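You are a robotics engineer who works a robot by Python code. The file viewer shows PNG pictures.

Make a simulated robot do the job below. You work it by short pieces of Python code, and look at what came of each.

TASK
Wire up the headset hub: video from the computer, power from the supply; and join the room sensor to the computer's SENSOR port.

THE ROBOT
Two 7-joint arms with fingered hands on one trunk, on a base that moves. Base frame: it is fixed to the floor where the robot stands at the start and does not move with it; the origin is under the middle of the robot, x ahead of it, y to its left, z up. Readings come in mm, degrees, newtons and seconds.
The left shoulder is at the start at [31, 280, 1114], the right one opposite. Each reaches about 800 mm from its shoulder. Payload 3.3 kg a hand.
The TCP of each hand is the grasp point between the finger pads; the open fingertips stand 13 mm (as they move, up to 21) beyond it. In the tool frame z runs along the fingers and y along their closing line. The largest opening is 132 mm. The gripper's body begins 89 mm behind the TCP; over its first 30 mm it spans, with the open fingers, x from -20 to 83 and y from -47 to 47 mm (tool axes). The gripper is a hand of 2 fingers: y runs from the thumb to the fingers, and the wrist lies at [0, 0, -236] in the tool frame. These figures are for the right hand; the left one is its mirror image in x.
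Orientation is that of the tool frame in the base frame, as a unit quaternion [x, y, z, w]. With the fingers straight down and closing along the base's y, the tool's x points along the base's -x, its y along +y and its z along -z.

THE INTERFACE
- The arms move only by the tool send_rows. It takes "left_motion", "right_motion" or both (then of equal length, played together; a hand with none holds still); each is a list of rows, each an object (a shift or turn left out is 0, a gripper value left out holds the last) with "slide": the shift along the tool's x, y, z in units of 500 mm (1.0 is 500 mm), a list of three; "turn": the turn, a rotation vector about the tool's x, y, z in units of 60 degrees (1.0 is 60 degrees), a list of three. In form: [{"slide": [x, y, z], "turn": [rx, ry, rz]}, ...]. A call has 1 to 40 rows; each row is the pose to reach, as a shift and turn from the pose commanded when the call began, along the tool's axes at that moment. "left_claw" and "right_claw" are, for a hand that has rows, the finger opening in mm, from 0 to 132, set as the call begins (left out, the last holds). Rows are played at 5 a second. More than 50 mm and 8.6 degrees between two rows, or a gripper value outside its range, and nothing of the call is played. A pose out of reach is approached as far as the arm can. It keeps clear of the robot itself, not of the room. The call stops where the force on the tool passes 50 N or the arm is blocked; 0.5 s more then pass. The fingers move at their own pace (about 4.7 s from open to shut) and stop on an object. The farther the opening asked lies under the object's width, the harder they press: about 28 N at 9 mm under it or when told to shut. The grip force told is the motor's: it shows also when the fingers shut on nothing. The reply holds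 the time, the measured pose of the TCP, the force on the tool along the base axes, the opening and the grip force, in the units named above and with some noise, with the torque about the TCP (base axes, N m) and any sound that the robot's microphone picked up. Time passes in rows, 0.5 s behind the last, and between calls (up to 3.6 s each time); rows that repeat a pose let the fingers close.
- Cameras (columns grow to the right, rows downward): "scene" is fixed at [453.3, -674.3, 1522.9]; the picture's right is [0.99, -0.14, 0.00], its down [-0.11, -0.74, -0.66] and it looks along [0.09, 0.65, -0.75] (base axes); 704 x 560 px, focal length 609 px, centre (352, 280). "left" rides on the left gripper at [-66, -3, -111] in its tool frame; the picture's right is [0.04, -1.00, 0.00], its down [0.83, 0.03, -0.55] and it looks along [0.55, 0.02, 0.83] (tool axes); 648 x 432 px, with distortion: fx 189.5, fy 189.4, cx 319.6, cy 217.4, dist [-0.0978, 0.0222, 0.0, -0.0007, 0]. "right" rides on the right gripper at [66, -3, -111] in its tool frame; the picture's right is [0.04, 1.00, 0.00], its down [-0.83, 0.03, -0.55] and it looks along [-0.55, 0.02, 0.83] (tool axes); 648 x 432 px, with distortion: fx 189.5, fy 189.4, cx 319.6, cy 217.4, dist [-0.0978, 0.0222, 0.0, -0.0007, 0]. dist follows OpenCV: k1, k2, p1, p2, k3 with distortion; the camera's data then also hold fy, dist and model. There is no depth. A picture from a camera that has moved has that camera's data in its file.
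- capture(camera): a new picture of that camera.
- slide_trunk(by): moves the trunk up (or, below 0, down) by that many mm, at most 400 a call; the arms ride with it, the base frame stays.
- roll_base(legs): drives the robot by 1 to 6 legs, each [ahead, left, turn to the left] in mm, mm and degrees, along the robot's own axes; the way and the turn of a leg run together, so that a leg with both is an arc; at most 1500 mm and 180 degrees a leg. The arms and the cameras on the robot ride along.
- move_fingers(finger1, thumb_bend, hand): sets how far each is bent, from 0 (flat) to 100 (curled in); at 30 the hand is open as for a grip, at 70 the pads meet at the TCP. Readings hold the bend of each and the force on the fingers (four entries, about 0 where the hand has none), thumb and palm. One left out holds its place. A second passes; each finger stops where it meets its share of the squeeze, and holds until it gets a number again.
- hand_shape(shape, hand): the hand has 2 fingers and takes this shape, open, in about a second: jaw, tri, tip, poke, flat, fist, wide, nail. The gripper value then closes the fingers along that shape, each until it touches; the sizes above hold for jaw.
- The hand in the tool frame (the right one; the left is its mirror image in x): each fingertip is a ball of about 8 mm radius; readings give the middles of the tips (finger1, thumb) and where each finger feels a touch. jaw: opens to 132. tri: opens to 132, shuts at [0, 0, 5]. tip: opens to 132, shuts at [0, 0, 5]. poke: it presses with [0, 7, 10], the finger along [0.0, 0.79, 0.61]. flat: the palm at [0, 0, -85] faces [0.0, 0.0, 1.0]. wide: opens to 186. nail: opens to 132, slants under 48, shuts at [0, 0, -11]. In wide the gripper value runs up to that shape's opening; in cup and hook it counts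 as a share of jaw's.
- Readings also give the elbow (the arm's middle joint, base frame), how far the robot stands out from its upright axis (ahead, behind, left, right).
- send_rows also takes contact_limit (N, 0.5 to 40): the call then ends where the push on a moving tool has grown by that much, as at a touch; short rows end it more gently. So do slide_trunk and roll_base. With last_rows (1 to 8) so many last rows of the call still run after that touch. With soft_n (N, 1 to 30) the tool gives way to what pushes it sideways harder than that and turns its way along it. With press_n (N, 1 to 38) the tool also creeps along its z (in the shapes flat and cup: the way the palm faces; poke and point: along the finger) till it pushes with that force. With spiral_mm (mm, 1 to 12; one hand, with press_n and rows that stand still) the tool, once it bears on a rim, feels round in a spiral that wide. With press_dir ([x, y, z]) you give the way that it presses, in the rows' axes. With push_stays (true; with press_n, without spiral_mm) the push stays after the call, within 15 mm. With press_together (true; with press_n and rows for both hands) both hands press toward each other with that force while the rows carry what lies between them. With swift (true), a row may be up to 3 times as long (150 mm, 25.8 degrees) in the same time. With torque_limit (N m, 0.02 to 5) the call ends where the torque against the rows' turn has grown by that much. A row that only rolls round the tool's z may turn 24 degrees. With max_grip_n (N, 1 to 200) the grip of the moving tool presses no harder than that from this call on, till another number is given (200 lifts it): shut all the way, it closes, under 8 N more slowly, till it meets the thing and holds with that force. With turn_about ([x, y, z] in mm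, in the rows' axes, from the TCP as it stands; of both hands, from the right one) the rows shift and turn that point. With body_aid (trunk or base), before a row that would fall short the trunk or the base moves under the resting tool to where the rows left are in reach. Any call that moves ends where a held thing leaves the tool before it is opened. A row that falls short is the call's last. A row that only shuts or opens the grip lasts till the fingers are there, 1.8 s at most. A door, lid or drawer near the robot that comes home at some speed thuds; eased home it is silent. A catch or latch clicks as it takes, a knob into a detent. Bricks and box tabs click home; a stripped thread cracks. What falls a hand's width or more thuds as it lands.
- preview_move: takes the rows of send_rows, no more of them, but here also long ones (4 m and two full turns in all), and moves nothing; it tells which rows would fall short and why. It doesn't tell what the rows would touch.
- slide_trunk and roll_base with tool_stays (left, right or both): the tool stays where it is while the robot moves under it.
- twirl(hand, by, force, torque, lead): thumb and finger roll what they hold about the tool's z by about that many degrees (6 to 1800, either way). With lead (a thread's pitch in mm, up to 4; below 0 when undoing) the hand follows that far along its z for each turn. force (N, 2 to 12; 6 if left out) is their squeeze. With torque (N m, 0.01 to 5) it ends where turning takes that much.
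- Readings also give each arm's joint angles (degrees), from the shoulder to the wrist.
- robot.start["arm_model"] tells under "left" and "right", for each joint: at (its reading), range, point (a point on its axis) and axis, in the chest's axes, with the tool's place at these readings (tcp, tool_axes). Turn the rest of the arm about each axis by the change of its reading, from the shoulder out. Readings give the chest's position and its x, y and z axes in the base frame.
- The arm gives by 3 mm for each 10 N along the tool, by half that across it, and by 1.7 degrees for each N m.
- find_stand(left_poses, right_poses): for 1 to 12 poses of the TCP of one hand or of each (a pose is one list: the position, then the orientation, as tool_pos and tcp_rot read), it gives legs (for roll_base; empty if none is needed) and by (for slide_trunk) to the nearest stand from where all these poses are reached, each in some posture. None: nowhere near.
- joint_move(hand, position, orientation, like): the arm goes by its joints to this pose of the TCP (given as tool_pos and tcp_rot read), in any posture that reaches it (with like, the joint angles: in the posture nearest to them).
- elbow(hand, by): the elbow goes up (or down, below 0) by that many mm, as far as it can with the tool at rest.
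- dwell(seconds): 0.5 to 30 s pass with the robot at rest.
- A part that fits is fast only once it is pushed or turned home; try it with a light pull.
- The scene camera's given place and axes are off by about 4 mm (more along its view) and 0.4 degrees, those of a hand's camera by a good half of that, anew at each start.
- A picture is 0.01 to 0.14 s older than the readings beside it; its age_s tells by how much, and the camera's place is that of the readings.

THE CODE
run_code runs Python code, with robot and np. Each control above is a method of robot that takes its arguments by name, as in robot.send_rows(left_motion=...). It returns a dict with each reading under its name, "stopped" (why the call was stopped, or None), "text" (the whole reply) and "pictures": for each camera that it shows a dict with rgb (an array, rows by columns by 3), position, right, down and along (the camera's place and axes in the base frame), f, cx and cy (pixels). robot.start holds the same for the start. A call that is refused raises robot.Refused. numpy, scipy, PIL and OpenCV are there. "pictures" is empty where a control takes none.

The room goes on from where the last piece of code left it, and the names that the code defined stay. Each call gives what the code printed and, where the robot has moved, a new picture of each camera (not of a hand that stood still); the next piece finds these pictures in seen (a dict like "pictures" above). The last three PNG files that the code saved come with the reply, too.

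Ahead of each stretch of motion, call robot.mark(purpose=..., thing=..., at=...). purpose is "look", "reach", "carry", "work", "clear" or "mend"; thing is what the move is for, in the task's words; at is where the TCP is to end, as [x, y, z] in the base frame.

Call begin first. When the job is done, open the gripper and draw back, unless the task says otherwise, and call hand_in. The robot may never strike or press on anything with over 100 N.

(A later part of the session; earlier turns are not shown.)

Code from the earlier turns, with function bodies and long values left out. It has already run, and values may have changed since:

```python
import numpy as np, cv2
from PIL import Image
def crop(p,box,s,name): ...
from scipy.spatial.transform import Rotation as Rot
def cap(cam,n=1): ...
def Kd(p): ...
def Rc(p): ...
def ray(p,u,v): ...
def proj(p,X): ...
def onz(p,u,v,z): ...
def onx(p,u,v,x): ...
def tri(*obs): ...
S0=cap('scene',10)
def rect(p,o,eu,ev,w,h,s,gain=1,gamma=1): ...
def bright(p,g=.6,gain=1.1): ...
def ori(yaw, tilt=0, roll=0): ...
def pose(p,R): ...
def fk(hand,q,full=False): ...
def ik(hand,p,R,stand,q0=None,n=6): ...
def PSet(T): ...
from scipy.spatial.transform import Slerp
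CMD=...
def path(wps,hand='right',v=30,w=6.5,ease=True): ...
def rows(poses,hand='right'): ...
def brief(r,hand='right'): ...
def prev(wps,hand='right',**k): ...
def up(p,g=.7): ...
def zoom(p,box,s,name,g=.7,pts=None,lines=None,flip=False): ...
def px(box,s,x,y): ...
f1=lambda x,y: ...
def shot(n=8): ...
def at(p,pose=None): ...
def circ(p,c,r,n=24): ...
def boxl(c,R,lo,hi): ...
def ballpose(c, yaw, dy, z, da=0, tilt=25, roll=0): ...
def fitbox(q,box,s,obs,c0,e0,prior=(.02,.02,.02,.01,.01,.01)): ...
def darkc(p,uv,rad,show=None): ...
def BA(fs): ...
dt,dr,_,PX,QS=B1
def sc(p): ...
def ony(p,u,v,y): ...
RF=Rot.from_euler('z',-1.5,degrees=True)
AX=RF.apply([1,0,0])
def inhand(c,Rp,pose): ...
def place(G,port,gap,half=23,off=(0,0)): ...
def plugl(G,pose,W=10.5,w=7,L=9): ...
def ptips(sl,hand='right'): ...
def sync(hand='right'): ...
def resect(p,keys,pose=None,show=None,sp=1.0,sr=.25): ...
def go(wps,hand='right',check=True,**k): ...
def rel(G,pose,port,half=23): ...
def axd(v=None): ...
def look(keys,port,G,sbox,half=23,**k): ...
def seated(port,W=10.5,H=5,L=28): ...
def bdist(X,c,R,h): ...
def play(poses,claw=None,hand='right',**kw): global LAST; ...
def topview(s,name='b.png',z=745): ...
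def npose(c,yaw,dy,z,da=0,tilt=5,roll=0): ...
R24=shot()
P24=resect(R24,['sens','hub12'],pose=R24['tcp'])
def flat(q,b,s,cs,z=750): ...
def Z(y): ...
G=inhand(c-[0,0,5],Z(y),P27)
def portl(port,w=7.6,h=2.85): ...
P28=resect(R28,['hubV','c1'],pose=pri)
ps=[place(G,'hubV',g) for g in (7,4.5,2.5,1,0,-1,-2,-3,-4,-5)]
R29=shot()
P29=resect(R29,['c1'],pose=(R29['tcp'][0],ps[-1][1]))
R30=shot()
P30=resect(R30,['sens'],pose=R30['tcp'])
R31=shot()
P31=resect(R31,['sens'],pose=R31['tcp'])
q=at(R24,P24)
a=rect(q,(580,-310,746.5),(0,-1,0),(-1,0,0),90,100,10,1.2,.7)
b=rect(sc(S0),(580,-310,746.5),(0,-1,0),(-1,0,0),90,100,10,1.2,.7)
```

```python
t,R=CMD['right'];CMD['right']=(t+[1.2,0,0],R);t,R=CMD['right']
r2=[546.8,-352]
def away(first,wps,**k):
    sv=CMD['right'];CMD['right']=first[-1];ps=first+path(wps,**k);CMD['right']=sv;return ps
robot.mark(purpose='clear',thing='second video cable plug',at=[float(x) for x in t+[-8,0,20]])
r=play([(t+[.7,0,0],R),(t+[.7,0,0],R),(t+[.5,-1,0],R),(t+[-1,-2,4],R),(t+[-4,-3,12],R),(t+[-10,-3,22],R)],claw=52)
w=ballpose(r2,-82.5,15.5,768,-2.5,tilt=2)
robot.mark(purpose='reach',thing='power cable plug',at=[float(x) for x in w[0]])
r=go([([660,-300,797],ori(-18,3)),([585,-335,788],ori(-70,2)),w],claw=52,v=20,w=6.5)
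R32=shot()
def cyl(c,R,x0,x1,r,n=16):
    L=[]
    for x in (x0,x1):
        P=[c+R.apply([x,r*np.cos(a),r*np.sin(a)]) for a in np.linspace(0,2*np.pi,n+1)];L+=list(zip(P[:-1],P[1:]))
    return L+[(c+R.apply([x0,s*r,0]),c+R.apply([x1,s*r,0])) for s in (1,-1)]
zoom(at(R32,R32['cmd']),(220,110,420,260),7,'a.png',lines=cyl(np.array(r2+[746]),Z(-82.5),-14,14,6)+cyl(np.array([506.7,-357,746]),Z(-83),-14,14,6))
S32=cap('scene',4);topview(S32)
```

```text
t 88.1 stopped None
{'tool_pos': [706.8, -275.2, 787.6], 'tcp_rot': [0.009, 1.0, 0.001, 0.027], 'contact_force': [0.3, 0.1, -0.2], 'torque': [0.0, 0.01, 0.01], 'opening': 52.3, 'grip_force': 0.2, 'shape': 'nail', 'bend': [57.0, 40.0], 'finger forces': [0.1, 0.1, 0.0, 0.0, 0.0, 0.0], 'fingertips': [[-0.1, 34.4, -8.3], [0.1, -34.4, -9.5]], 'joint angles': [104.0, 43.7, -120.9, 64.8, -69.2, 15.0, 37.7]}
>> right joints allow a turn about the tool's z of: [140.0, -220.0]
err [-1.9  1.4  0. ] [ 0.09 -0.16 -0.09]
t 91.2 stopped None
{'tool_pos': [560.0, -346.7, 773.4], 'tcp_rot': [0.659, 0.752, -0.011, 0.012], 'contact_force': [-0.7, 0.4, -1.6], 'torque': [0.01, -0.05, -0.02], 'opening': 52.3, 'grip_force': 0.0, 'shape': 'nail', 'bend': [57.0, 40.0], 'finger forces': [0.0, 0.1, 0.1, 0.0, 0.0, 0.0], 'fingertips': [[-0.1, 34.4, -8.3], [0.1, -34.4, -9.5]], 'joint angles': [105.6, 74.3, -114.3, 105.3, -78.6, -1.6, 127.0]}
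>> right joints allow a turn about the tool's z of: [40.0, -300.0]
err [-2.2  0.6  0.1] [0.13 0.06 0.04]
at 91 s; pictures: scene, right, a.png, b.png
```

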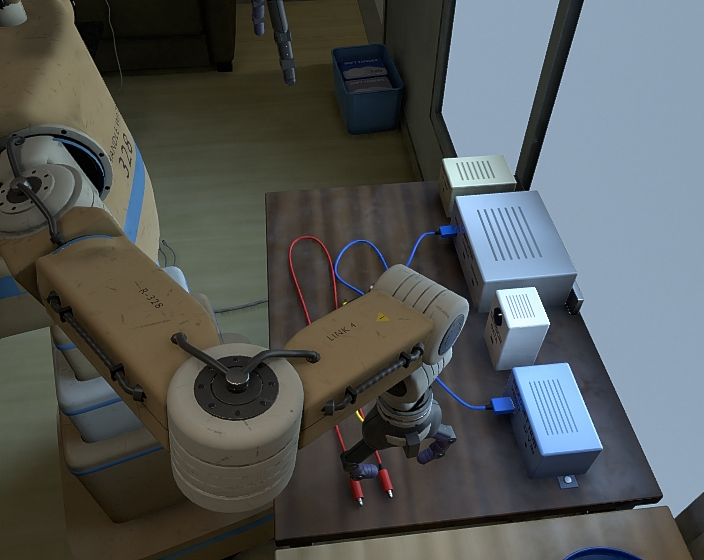

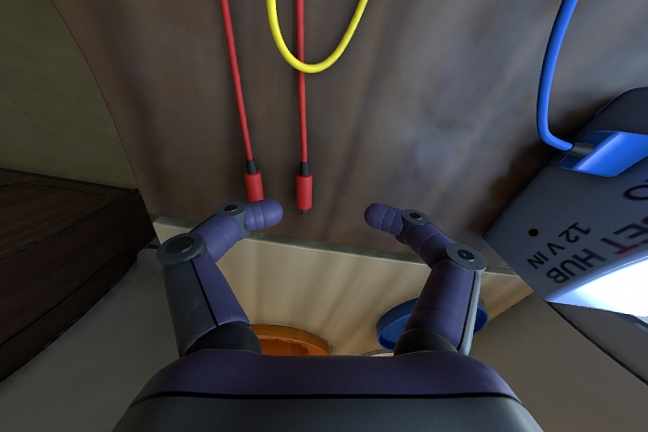

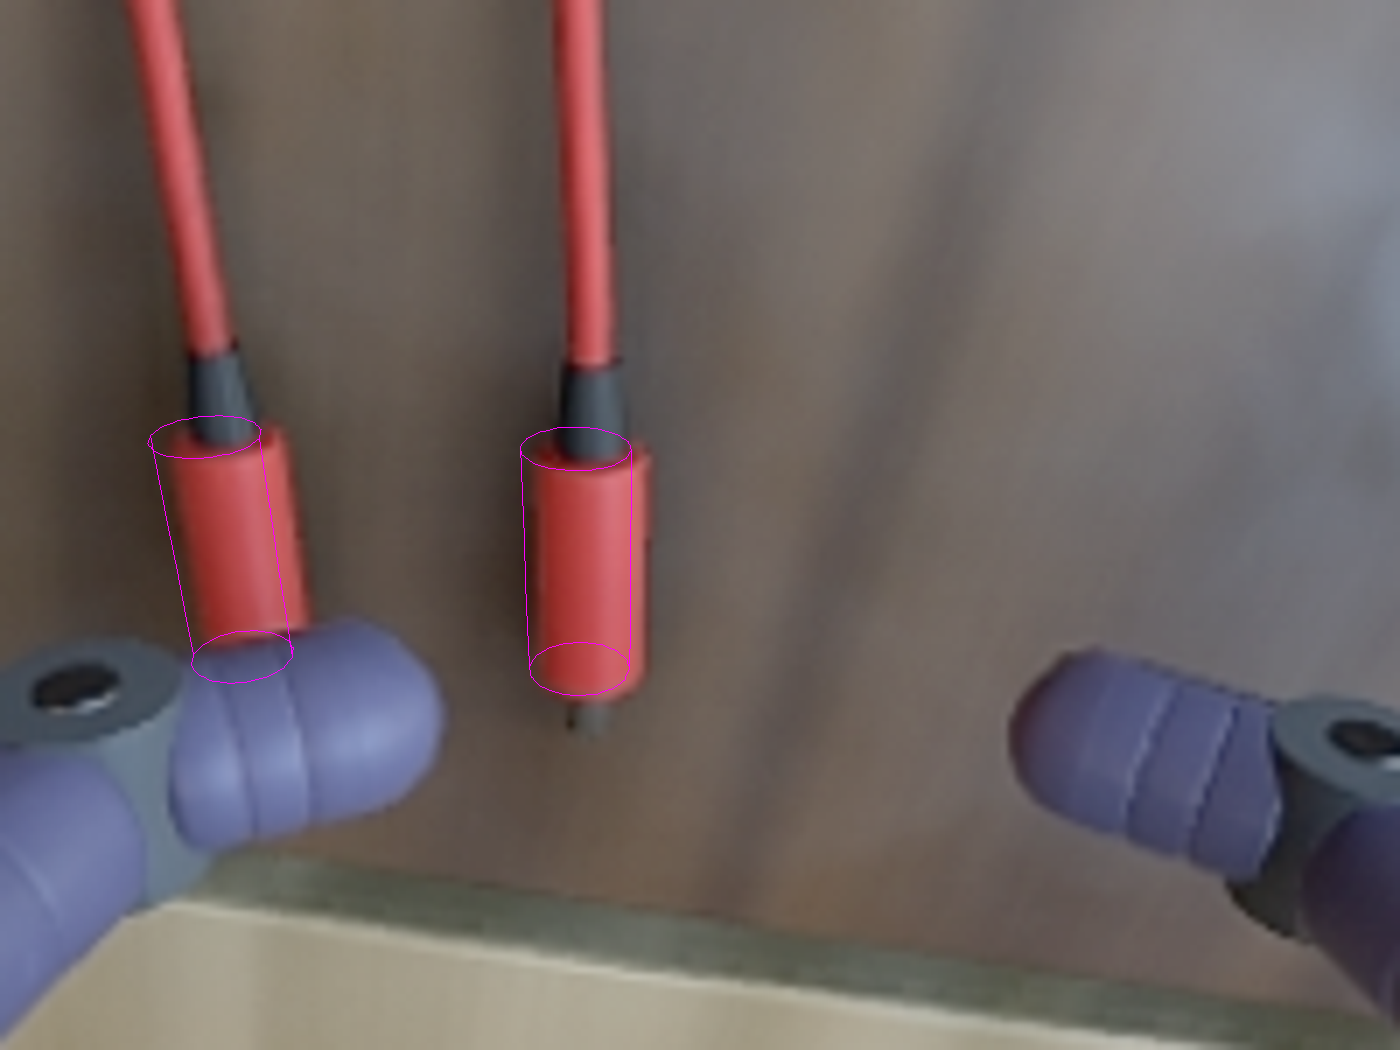

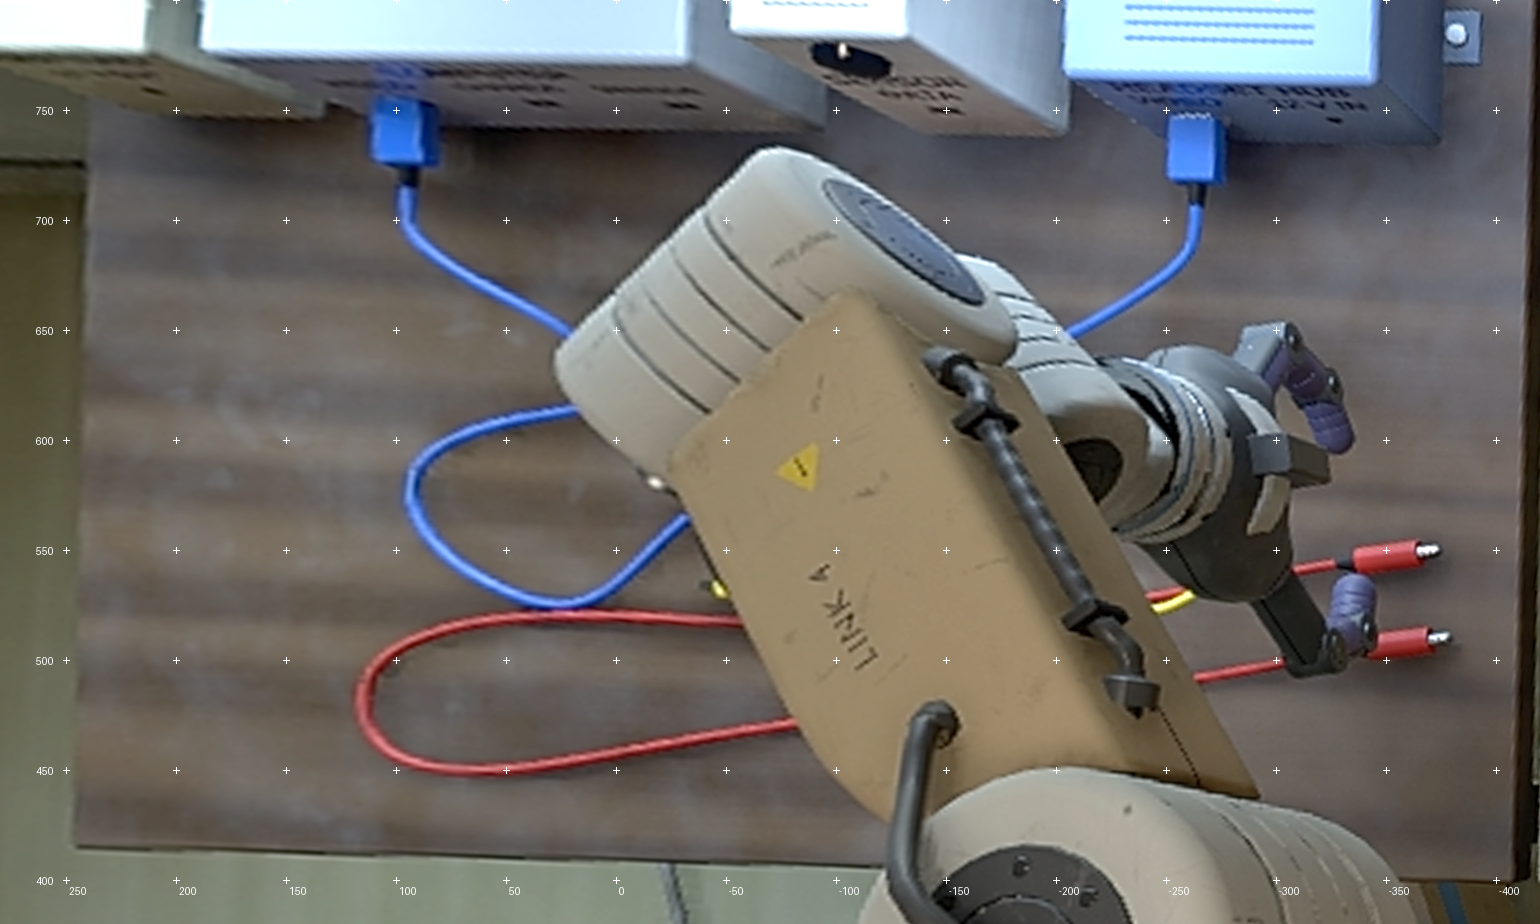

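```python
CMD['right']=(CMD['right'][0]+[-2,0.3,0],CMD['right'][1])
f=lambda b,h: npose(r2,-82,b+34.4,740+h+1.7,-2.5,tilt=2)
wp=[f(-16,20),f(-12,13),f(-7,10.3),f(4,9.8)]
robot.mark(purpose='reach',thing='power cable plug',at=[float(x) for x in wp[-1][0]])
r=go(wp,v=5)
R33=shot()
zoom(at(R33,R33['cmd']),(220,130,420,270),7,'a.png',lines=cyl(np.array(r2+[746])+Z(-82).apply([0,17,0]),Z(-82.5),-14,14,6)+cyl(np.array([506.7,-357,746]),Z(-83),-14,14,6))
```

```text
t 93.8 stopped None
{'tool_pos': [585.1, -345.7, 740.6], 'tcp_rot': [0.658, 0.753, -0.012, 0.012], 'contact_force': [-1.8, -0.1, 3.5], 'torque': [0.03, 0.03, 0.02], 'opening': 51.4, 'grip_force': 0.1, 'shape': 'nail', 'bend': [57.0, 40.0], 'finger forces': [1.1, 0.0, 0.0, 0.1, 1.3, 0.1], 'fingertips': [[0.5, 33.1, -9.3], [-0.1, -35.0, -8.3]], 'touch': [[5.4, 32.1, 0.1], [5.3, -30.7, 1.2]], 'joint angles': [100.6, 68.4, -118.0, 95.5, -70.0, -0.9, 123.2]}
>> right joints allow a turn about the tool's z of: [50.0, -300.0]
err [ 0.4 -1.2  0.3] [ 0.04  0.14 -0.3 ]
at 94 s; pictures: scene, right, a.png
```

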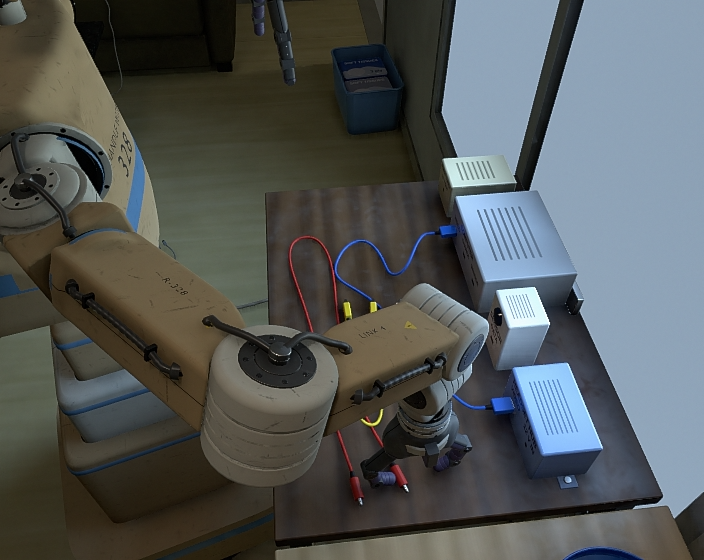

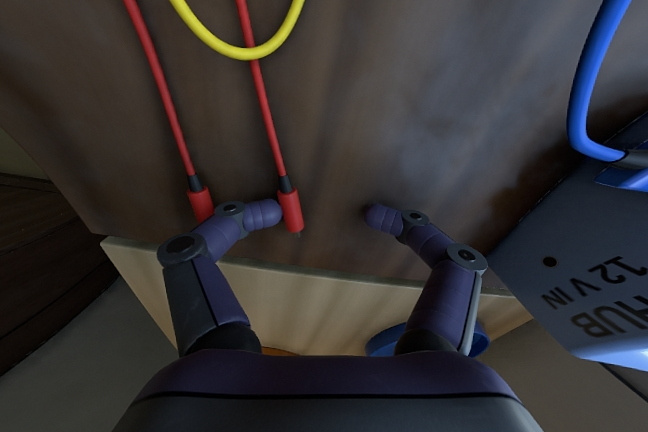

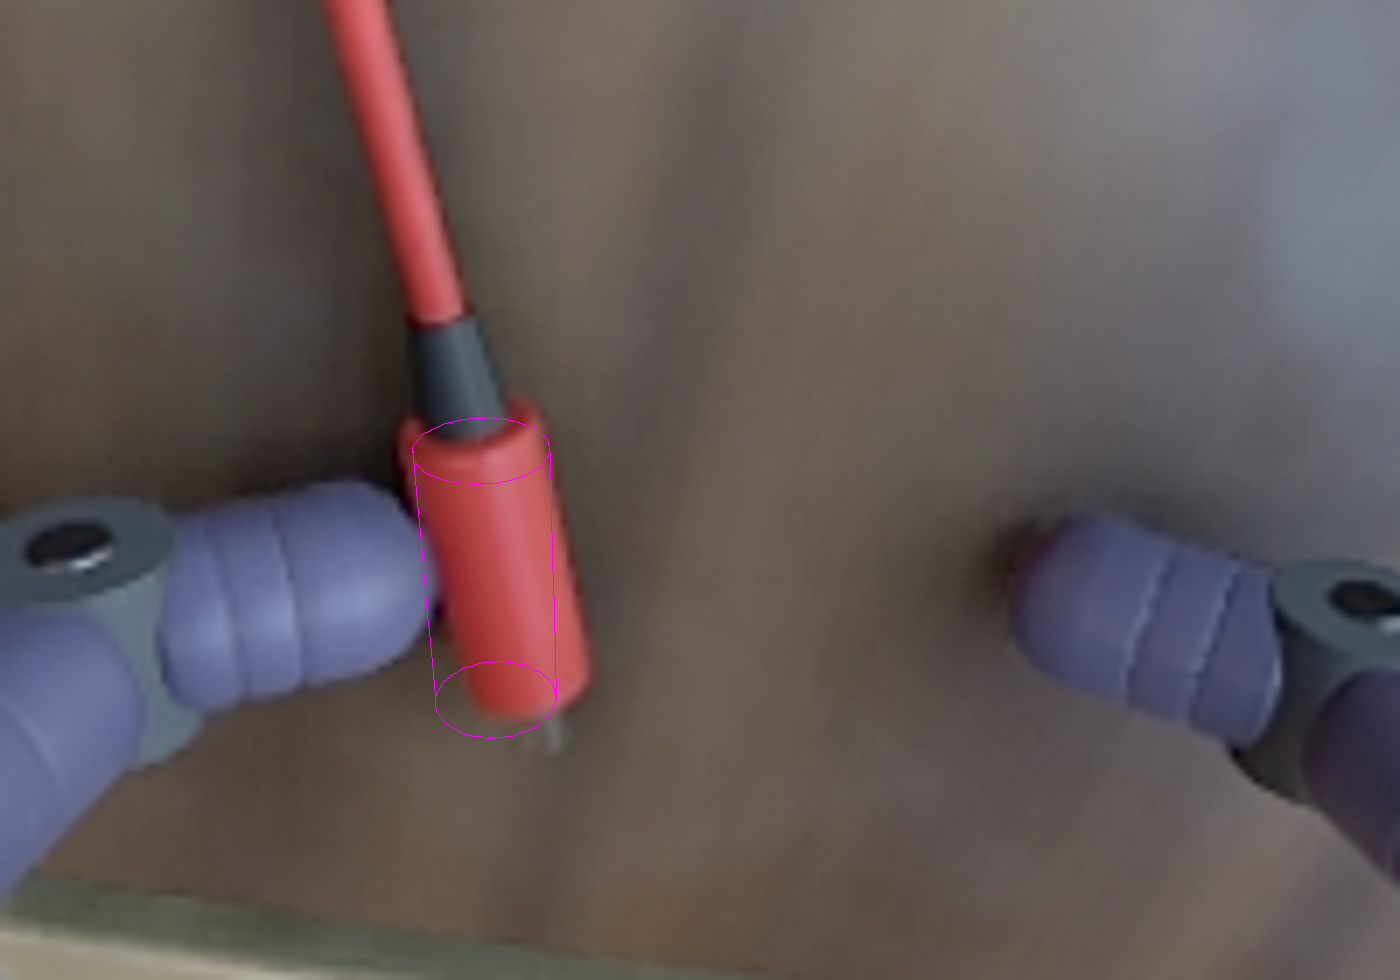

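```python
q=at(R33,R33['cmd']);a=onz(q,*px((220,130),7,468,425),746);b=onz(q,*px((220,130),7,530,678),746);c=(a+b)/2;y=np.degrees(np.arctan2(*(b-a)[1::-1]));print(c,y,np.linalg.norm(b-a))
t,R=CMD['right']
w=npose(c,y+1.5,5,750,-2.5,tilt=1)
robot.mark(purpose='reach',thing='power cable plug',at=[float(x) for x in w[0]])
S=Slerp([0,1],Rot.concatenate([R,w[1]]))
ps=[(t+(w[0]-t)*s+[0,0,1.2*np.sin(np.pi*s)],S(s)) for s in (.25,.5,.72,.9,1)]
r=play(ps,claw=23)
r=go([],hold=3,press_n=3)
r=go([],hold=4,claw=0,press_n=3,max_grip_n=12)
CMD['right']=(CMD['right'][0],w[1])
R34=shot()
zoom(R34,(270,165,375,265),11,'a.png')
```

```text
[ 564.5  -346.92  746.  ] -73.15820522133562 27.97389538101766
t 95.3 stopped None
{'tool_pos': [569.1, -342.4, 739.1], 'tcp_rot': [0.587, 0.81, -0.004, 0.007], 'contact_force': [0.5, -0.7, 0.9], 'torque': [0.0, 0.0, -0.03], 'opening': 19.8, 'grip_force': 0.0, 'shape': 'nail', 'bend': [69.0, 52.0], 'finger forces': [0.0, 0.0, 0.1, 0.0, 0.0, 0.1], 'fingertips': [[0.5, 18.2, -10.8], [-0.2, -19.8, -11.2]], 'joint angles': [101.0, 71.9, -118.1, 100.6, -69.5, -2.4, 114.0]}
>> right joints allow a turn about the tool's z of: [60.0, -290.0]
err [0.4 0.7 0.3] [ 0.11 -0.07 -0.2 ]
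t 96.0 stopped None
{'tool_pos': [568.6, -342.8, 737.7], 'tcp_rot': [0.587, 0.81, -0.004, 0.007], 'contact_force': [0.6, -0.2, 1.2], 'mean force': [0.34, 0.18, 0.03], 'torque': [-0.02, -0.01, 0.03], 'opening': 21.5, 'grip_force': 0.1, 'shape': 'nail', 'bend': [69.0, 52.0], 'finger forces': [0.3, 0.0, 0.1, 0.0, 0.2, 0.1], 'fingertips': [[0.5, 18.2, -10.8], [-0.2, -19.8, -11.2]], 'touch': [[3.9, 15.8, -3.3], None], 'joint angles': [100.6, 71.7, -118.1, 100.3, -69.1, -2.4, 113.9]}
>> right joints allow a turn about the tool's z of: [60.0, -290.0]
err [-0.1  0.3 -1.1] [ 0.11 -0.07 -0.2 ]
t 97.8 stopped None
{'tool_pos': [568.7, -344.3, 735.5], 'tcp_rot': [0.588, 0.809, -0.004, 0.007], 'contact_force': [-1.2, -1.2, 2.2], 'mean force': [-0.59, -0.43, 1.98], 'torque': [-0.01, 0.02, 0.01], 'opening': 8.7, 'grip_force': 11.7, 'shape': 'nail', 'bend': [74.0, 57.0], 'finger forces': [8.9, 0.1, 0.0, 0.1, 10.9, 0.0], 'fingertips': [[0.3, 9.7, -11.6], [-0.1, -11.6, -12.3]], 'touch': [[0.0, 4.3, -12.1], [-0.7, -8.6, -9.9]], 'joint angles': [100.2, 71.7, -118.1, 100.2, -68.9, -2.5, 113.9]}
>> right joints allow a turn about the tool's z of: [60.0, -290.0]
err [ 0.1 -1.5 -2.2] [ 0.   -0.   -0.16]
at 98 s; pictures: scene, right, a.png
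```

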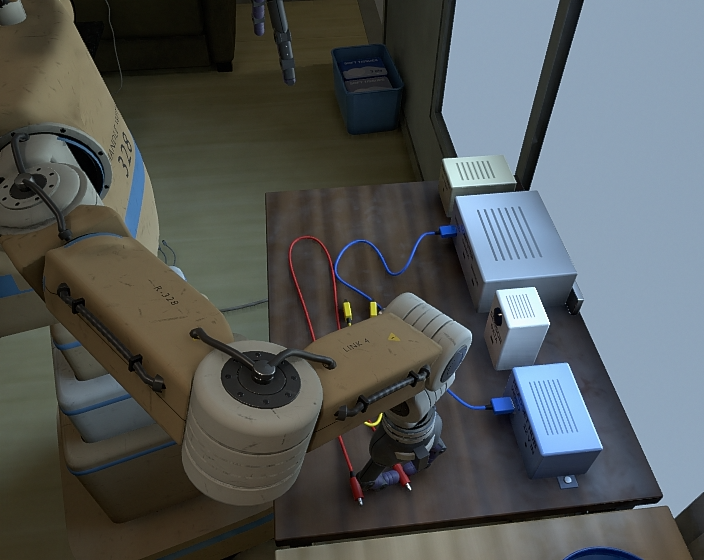

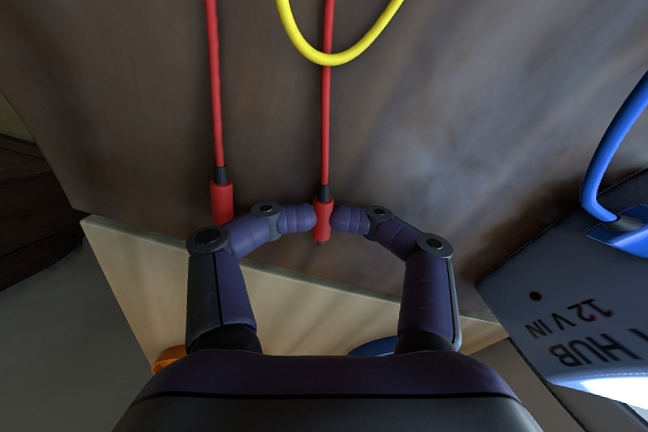

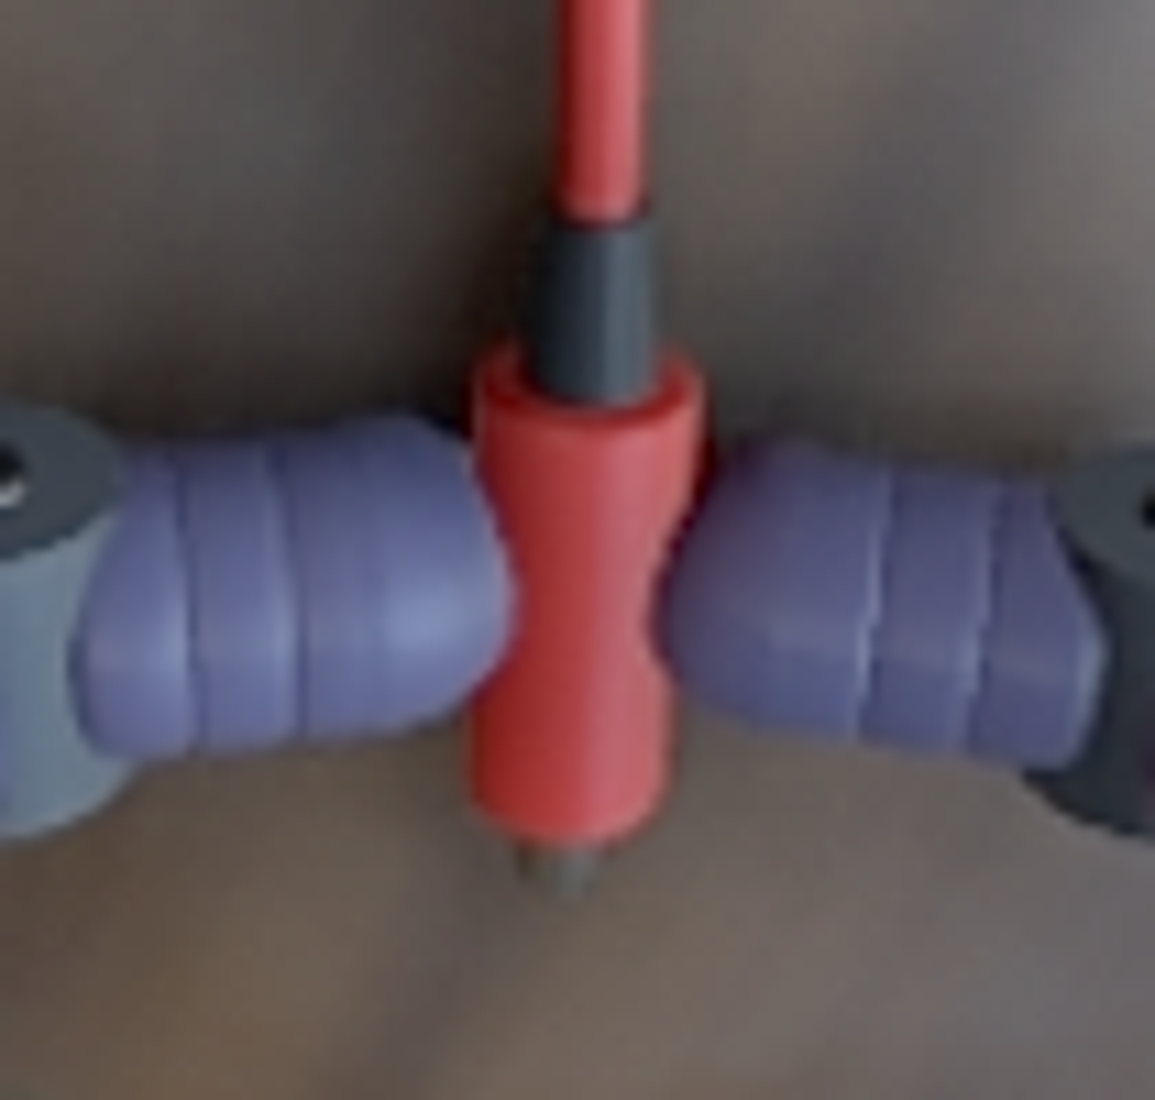

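```python
b34=(270,165)
P34=(np.array([568.8,-343.2,736.4]),w[1]);CMD['right']=(P34[0]-[0,0,.6],w[1])
def round_(q,b,s,u0,u1,z=746):
    a=onz(q,*px(b,s,*u0),z);e=onz(q,*px(b,s,*u1),z);c=(a+e)/2;y=np.degrees(np.arctan2(*(e-a)[1::-1]));print(c,y,np.linalg.norm(e-a));return c,y
c,y=round_(at(R34,P34),b34,11,(592,372),(566,790))
G=inhand(c,Z(y),P34);print(G[0])
def redl(G,pose):
    t,R=pose;c=t+R.apply(G[0]);Rp=R*G[1];return cyl(c,Rp,-14,14,6)+cyl(c,Rp,14,23,2.75)
t,R=CMD['right'];w=place(G,'hub12',10)
robot.mark(purpose='carry',thing='power cable plug to the hub 12 V IN port',at=[float(x) for x in w[0]])
r=go([(t+[3,0,10],R),([640,-343,757],ori(-25,1)),(w[0]-AX*16,ori(-4,1)),w],v=13,w=6,max_grip_n=20)
R35=shot();P35=resect(R35,['hub12','sens'],pose=((R35['tcp'][0]+R35['cmd'][0])/2,R35['cmd'][1]));print(P35[0]-CMD['right'][0]);rel(G,P35,'hub12')
zoom(at(R35,P35),(270,165,375,265),11,'a.png',lines=redl(G,P35)+cyl(PX['hub12'],RF,0,.01,3.3),g=.55)
S35=cap('scene',8);zoom(sc(S35),(475,420,545,475),16,'b.png',lines=redl(G,P35),pts=[PX['hub12']])
```

```text
[ 569.59 -346.48  746.  ] -72.01582821017811 29.63408486749269
[-3.53 -0.28 -9.54]
t 101.2 stopped None
{'tool_pos': [699.3, -338.5, 763.0], 'tcp_rot': [0.009, 1.0, 0.002, 0.012], 'contact_force': [0.2, -0.1, -0.5], 'torque': [0.01, 0.0, -0.01], 'opening': 6.8, 'grip_force': 19.9, 'shape': 'nail', 'bend': [74.0, 89.0], 'finger forces': [16.4, 0.0, 0.1, 0.0, 16.4, 0.0], 'fingertips': [[0.3, 9.7, -11.6], [-0.7, -10.5, -12.9]], 'touch': [[0.2, 5.4, -10.5], [-0.5, -5.0, -10.7]], 'joint angles': [101.7, 46.8, -127.5, 57.1, -64.7, 20.9, 28.8]}
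>> right joints allow a turn about the tool's z of: [160.0, -210.0]
err [ 1.3  0.2 -1.9] [ 0.23 -0.38  0.11]
hub12 px off [ 3.48 -0.8 ]
sens px off [ 0.81 -0.98]
resect [-0.18 -2.42  0.96  0.13 -0.04  0.04] cost 3.9
[ 0.44 -2.3   0.03]
tip rel port [-9.5  -2.29  0.05]
at 101 s; pictures: scene, right, a.png, b.png
```

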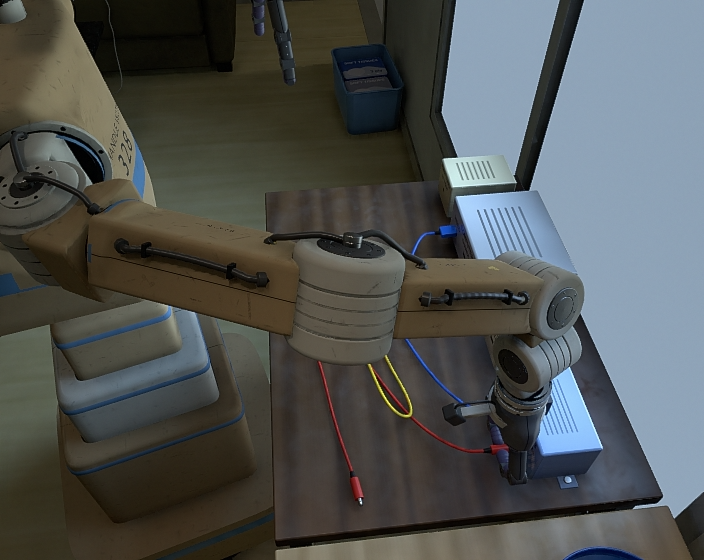

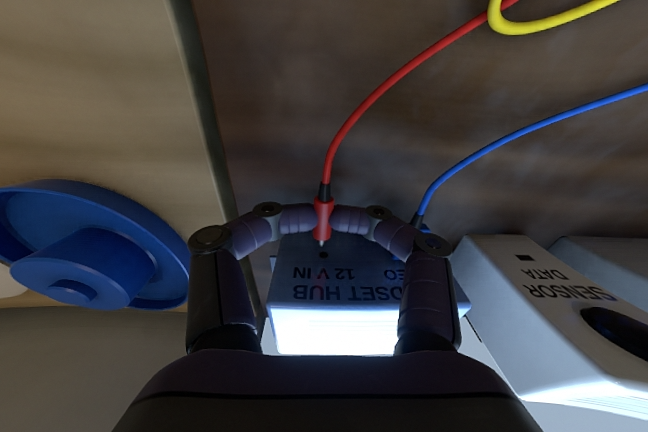

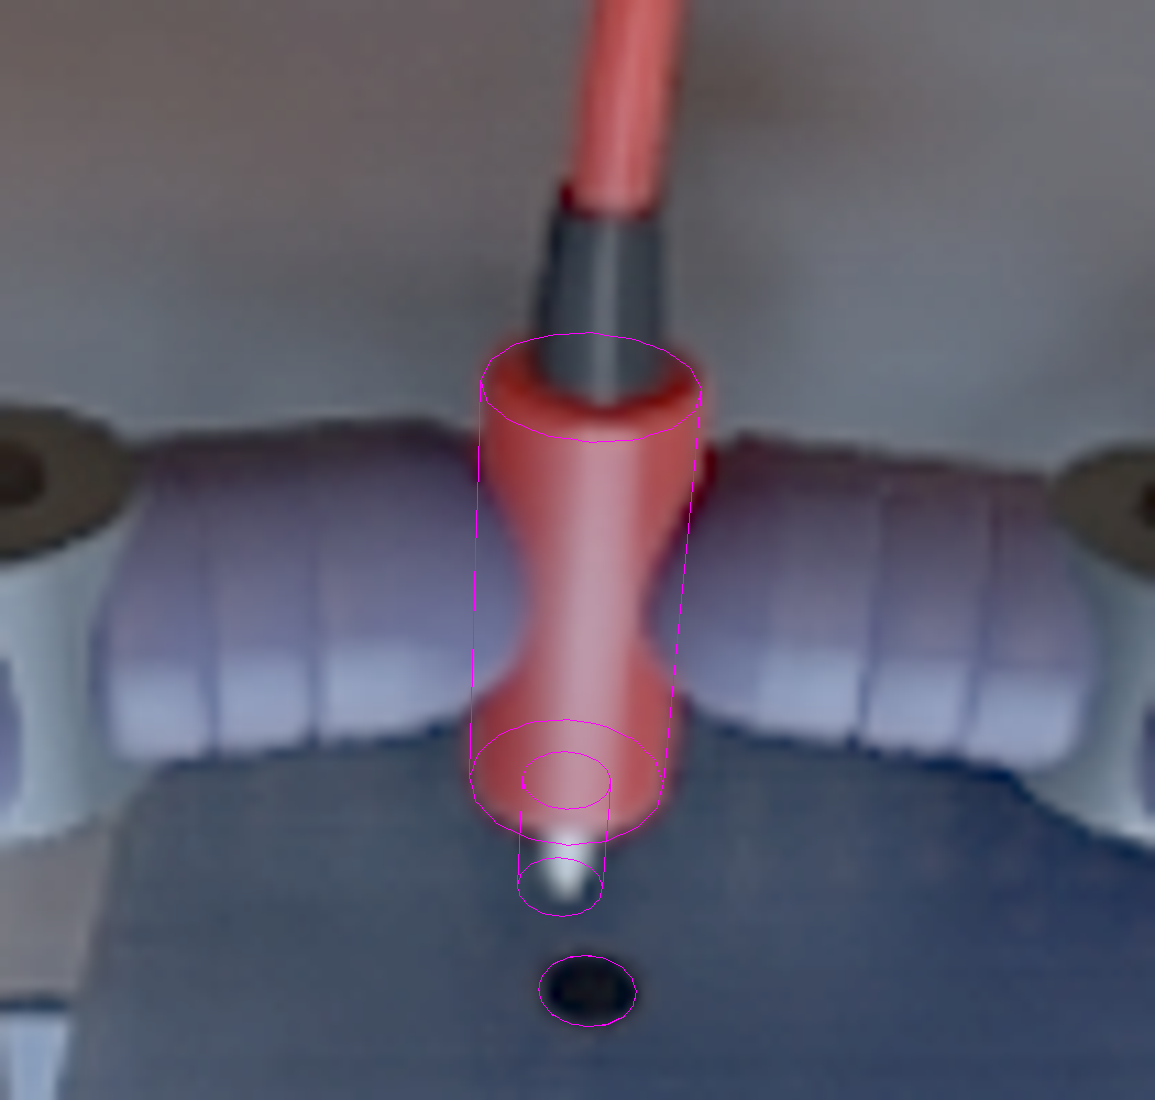

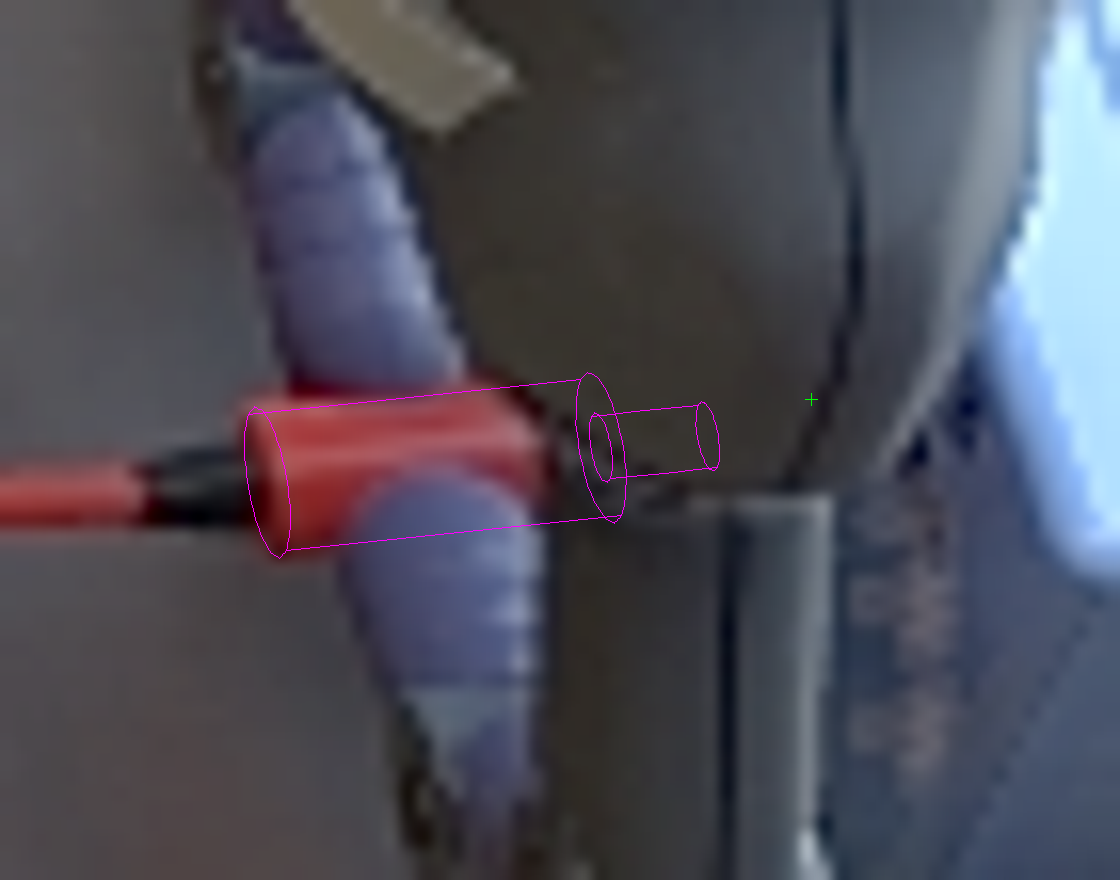

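```python
CMD['right']=(P35[0],CMD['right'][1])
G=(G[0]+[0,0.35,0],G[1])
robot.mark(purpose='work',thing='power cable plug into the hub 12 V IN port',at=[float(x) for x in place(G,'hub12',-9)[0]])
ps=[place(G,'hub12',g) for g in (7,4.5,2.5,1,0,-1,-2,-3,-4,-5)]
r=play(ps,contact_limit=4.5)
R36=shot();P36=resect(R36,['sens'],pose=(R36['tcp'][0],ps[-1][1]));rel(G,P36,'hub12')
zoom(at(R36,P36),(280,180,365,270),12,'a.png',lines=redl(G,P36),g=.5)
zoom(at(R36,P36),(295,220,350,265),20,'b.png',g=.45)
```

```text
t 104.1 stopped stopped in row 10 (right hand): the force on the tool changed by as much as was asked; the commanded pose now lies on the row's line, as far along as the tool got
{'tool_pos': [714.0, -336.5, 765.0], 'tcp_rot': [0.01, 1.0, 0.002, 0.007], 'contact_force': [-2.7, 0.5, -0.3], 'torque': [0.02, -0.04, 0.02], 'opening': 6.8, 'grip_force': 19.6, 'shape': 'nail', 'bend': [74.0, 89.0], 'finger forces': [16.7, 0.0, 0.0, 0.1, 16.3, 0.0], 'fingertips': [[0.3, 9.7, -11.6], [-0.7, -10.5, -12.9]], 'touch': [[0.0, 5.2, -10.6], [-0.6, -6.0, -10.1]], 'joint angles': [99.5, 41.6, -129.7, 47.6, -64.4, 26.5, 26.0]}
>> right joints allow a turn about the tool's z of: [180.0, -210.0]
>> stopped in row 10 (right hand): the force on the tool changed by as much as was asked; the commanded pose now lies on the row's line, as far along as the tool got
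err [1.  3.  0.1] [ 0.24  0.2  -0.  ]
sens px off [1.87 1.7 ]
resect [-0.27 -0.42 -0.97 -0.17  0.02  0.04] cost 0.9
tip rel port [ 5.63  2.63 -0.84]
at 104 s; pictures: scene, right, a.png, b.png
```

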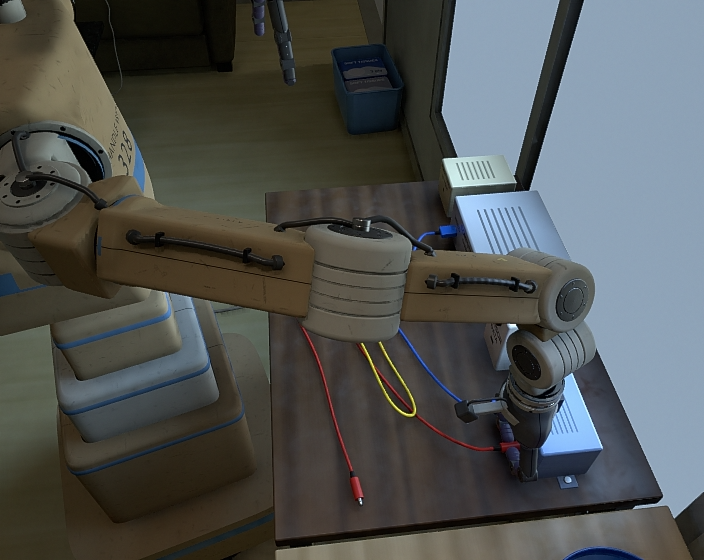

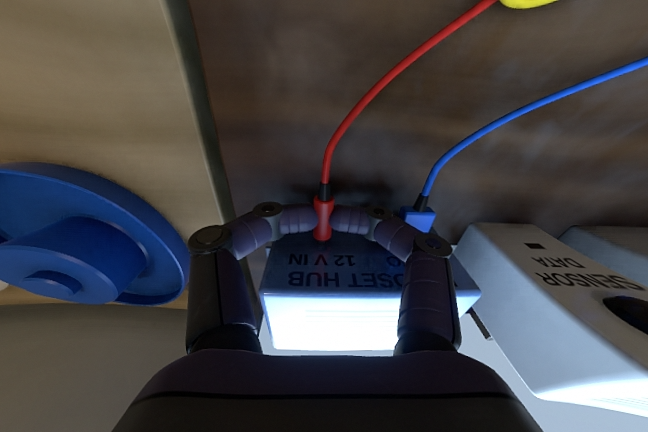

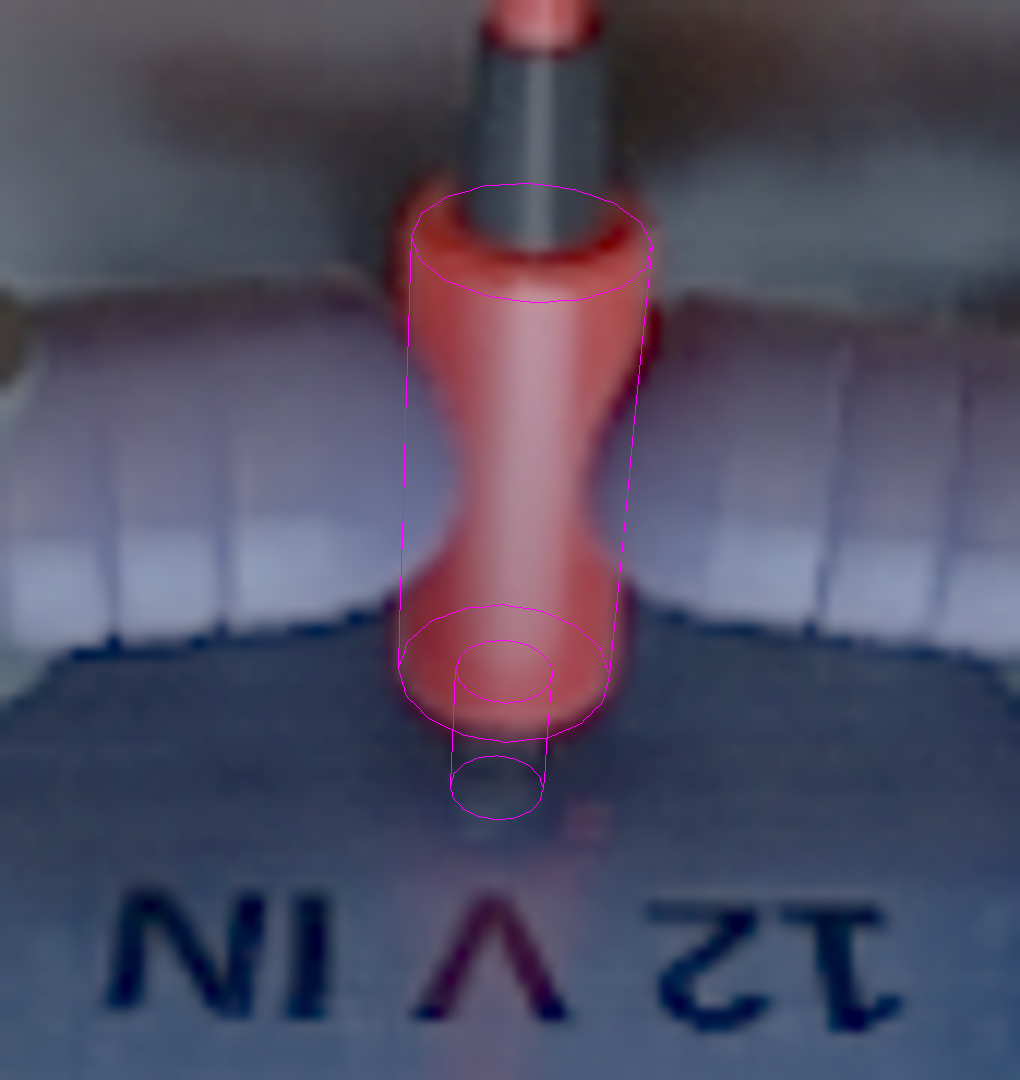

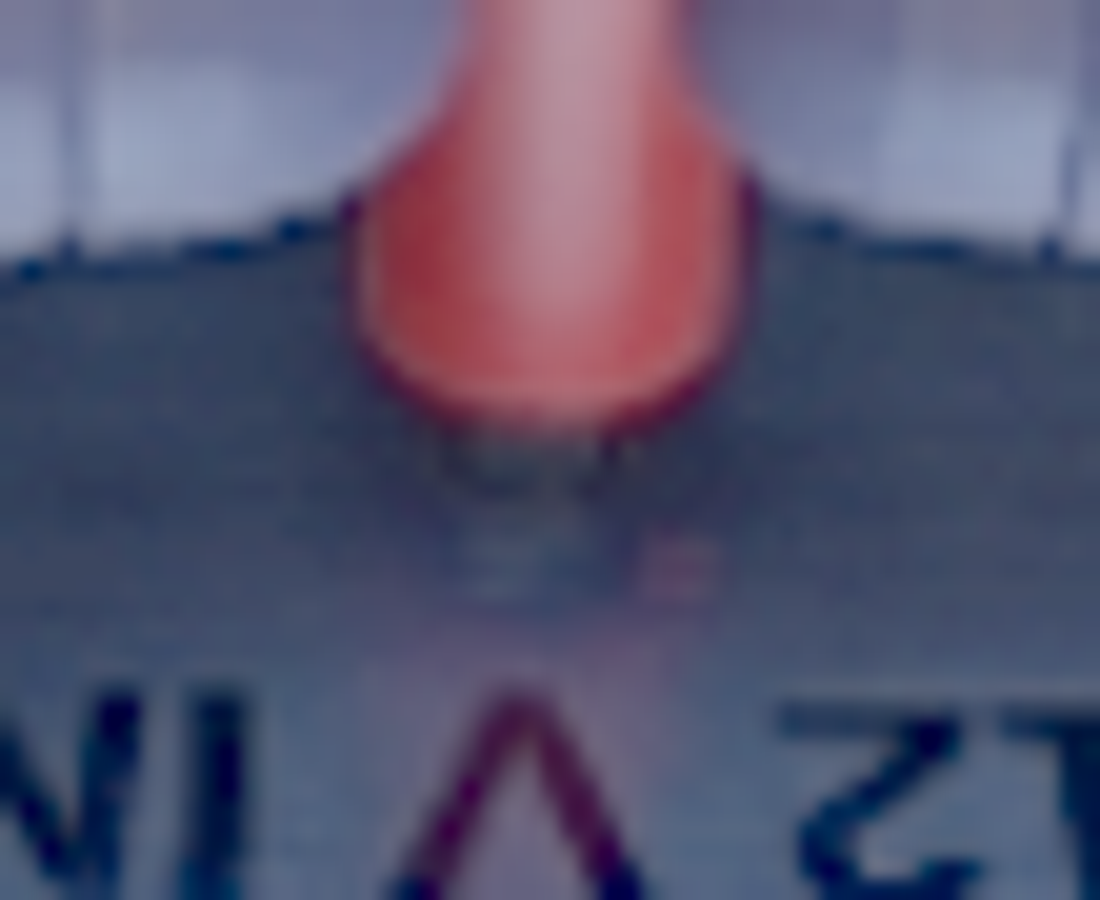

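```python
CMD['right']=(CMD['right'][0],ps[-1][1])
r=go([],hold=7,press_n=18,press_dir=axd())
R37=shot();P37=resect(R37,['sens'],pose=R37['tcp']);rel(G,P37,'hub12')
zoom(at(R37,P37),(280,180,365,270),12,'a.png',lines=redl(G,P37),g=.5)
```

```text
t 105.8 stopped None
{'tool_pos': [718.5, -337.5, 764.0], 'tcp_rot': [0.01, 1.0, 0.002, 0.006], 'contact_force': [-16.7, 2.7, 2.4], 'mean force': [-10.69, 1.78, 1.32], 'torque': [-0.01, -0.21, 0.03], 'opening': 6.9, 'grip_force': 20.3, 'shape': 'nail', 'bend': [74.0, 89.0], 'finger forces': [19.3, 0.0, 0.0, 0.1, 16.5, 0.1], 'fingertips': [[0.3, 9.7, -11.6], [-0.7, -10.5, -12.9]], 'touch': [[0.4, 6.1, -11.0], [0.3, -5.8, -12.3]], 'joint angles': [97.4, 37.5, -132.8, 39.6, -63.7, 32.2, 24.1]}
>> right joints allow a turn about the tool's z of: [160.0, -200.0]
>> heard: snap
err [ 4.5 -1.  -1. ] [ 0.24  0.31 -0.  ]
sens px off [ 4.4  -1.01]
resect [ 1.21 -1.   -0.71 -0.12  0.03 -0.25] cost 2.1
tip rel port [11.7   1.02 -1.72]
at 106 s; pictures: scene, right, a.png
```

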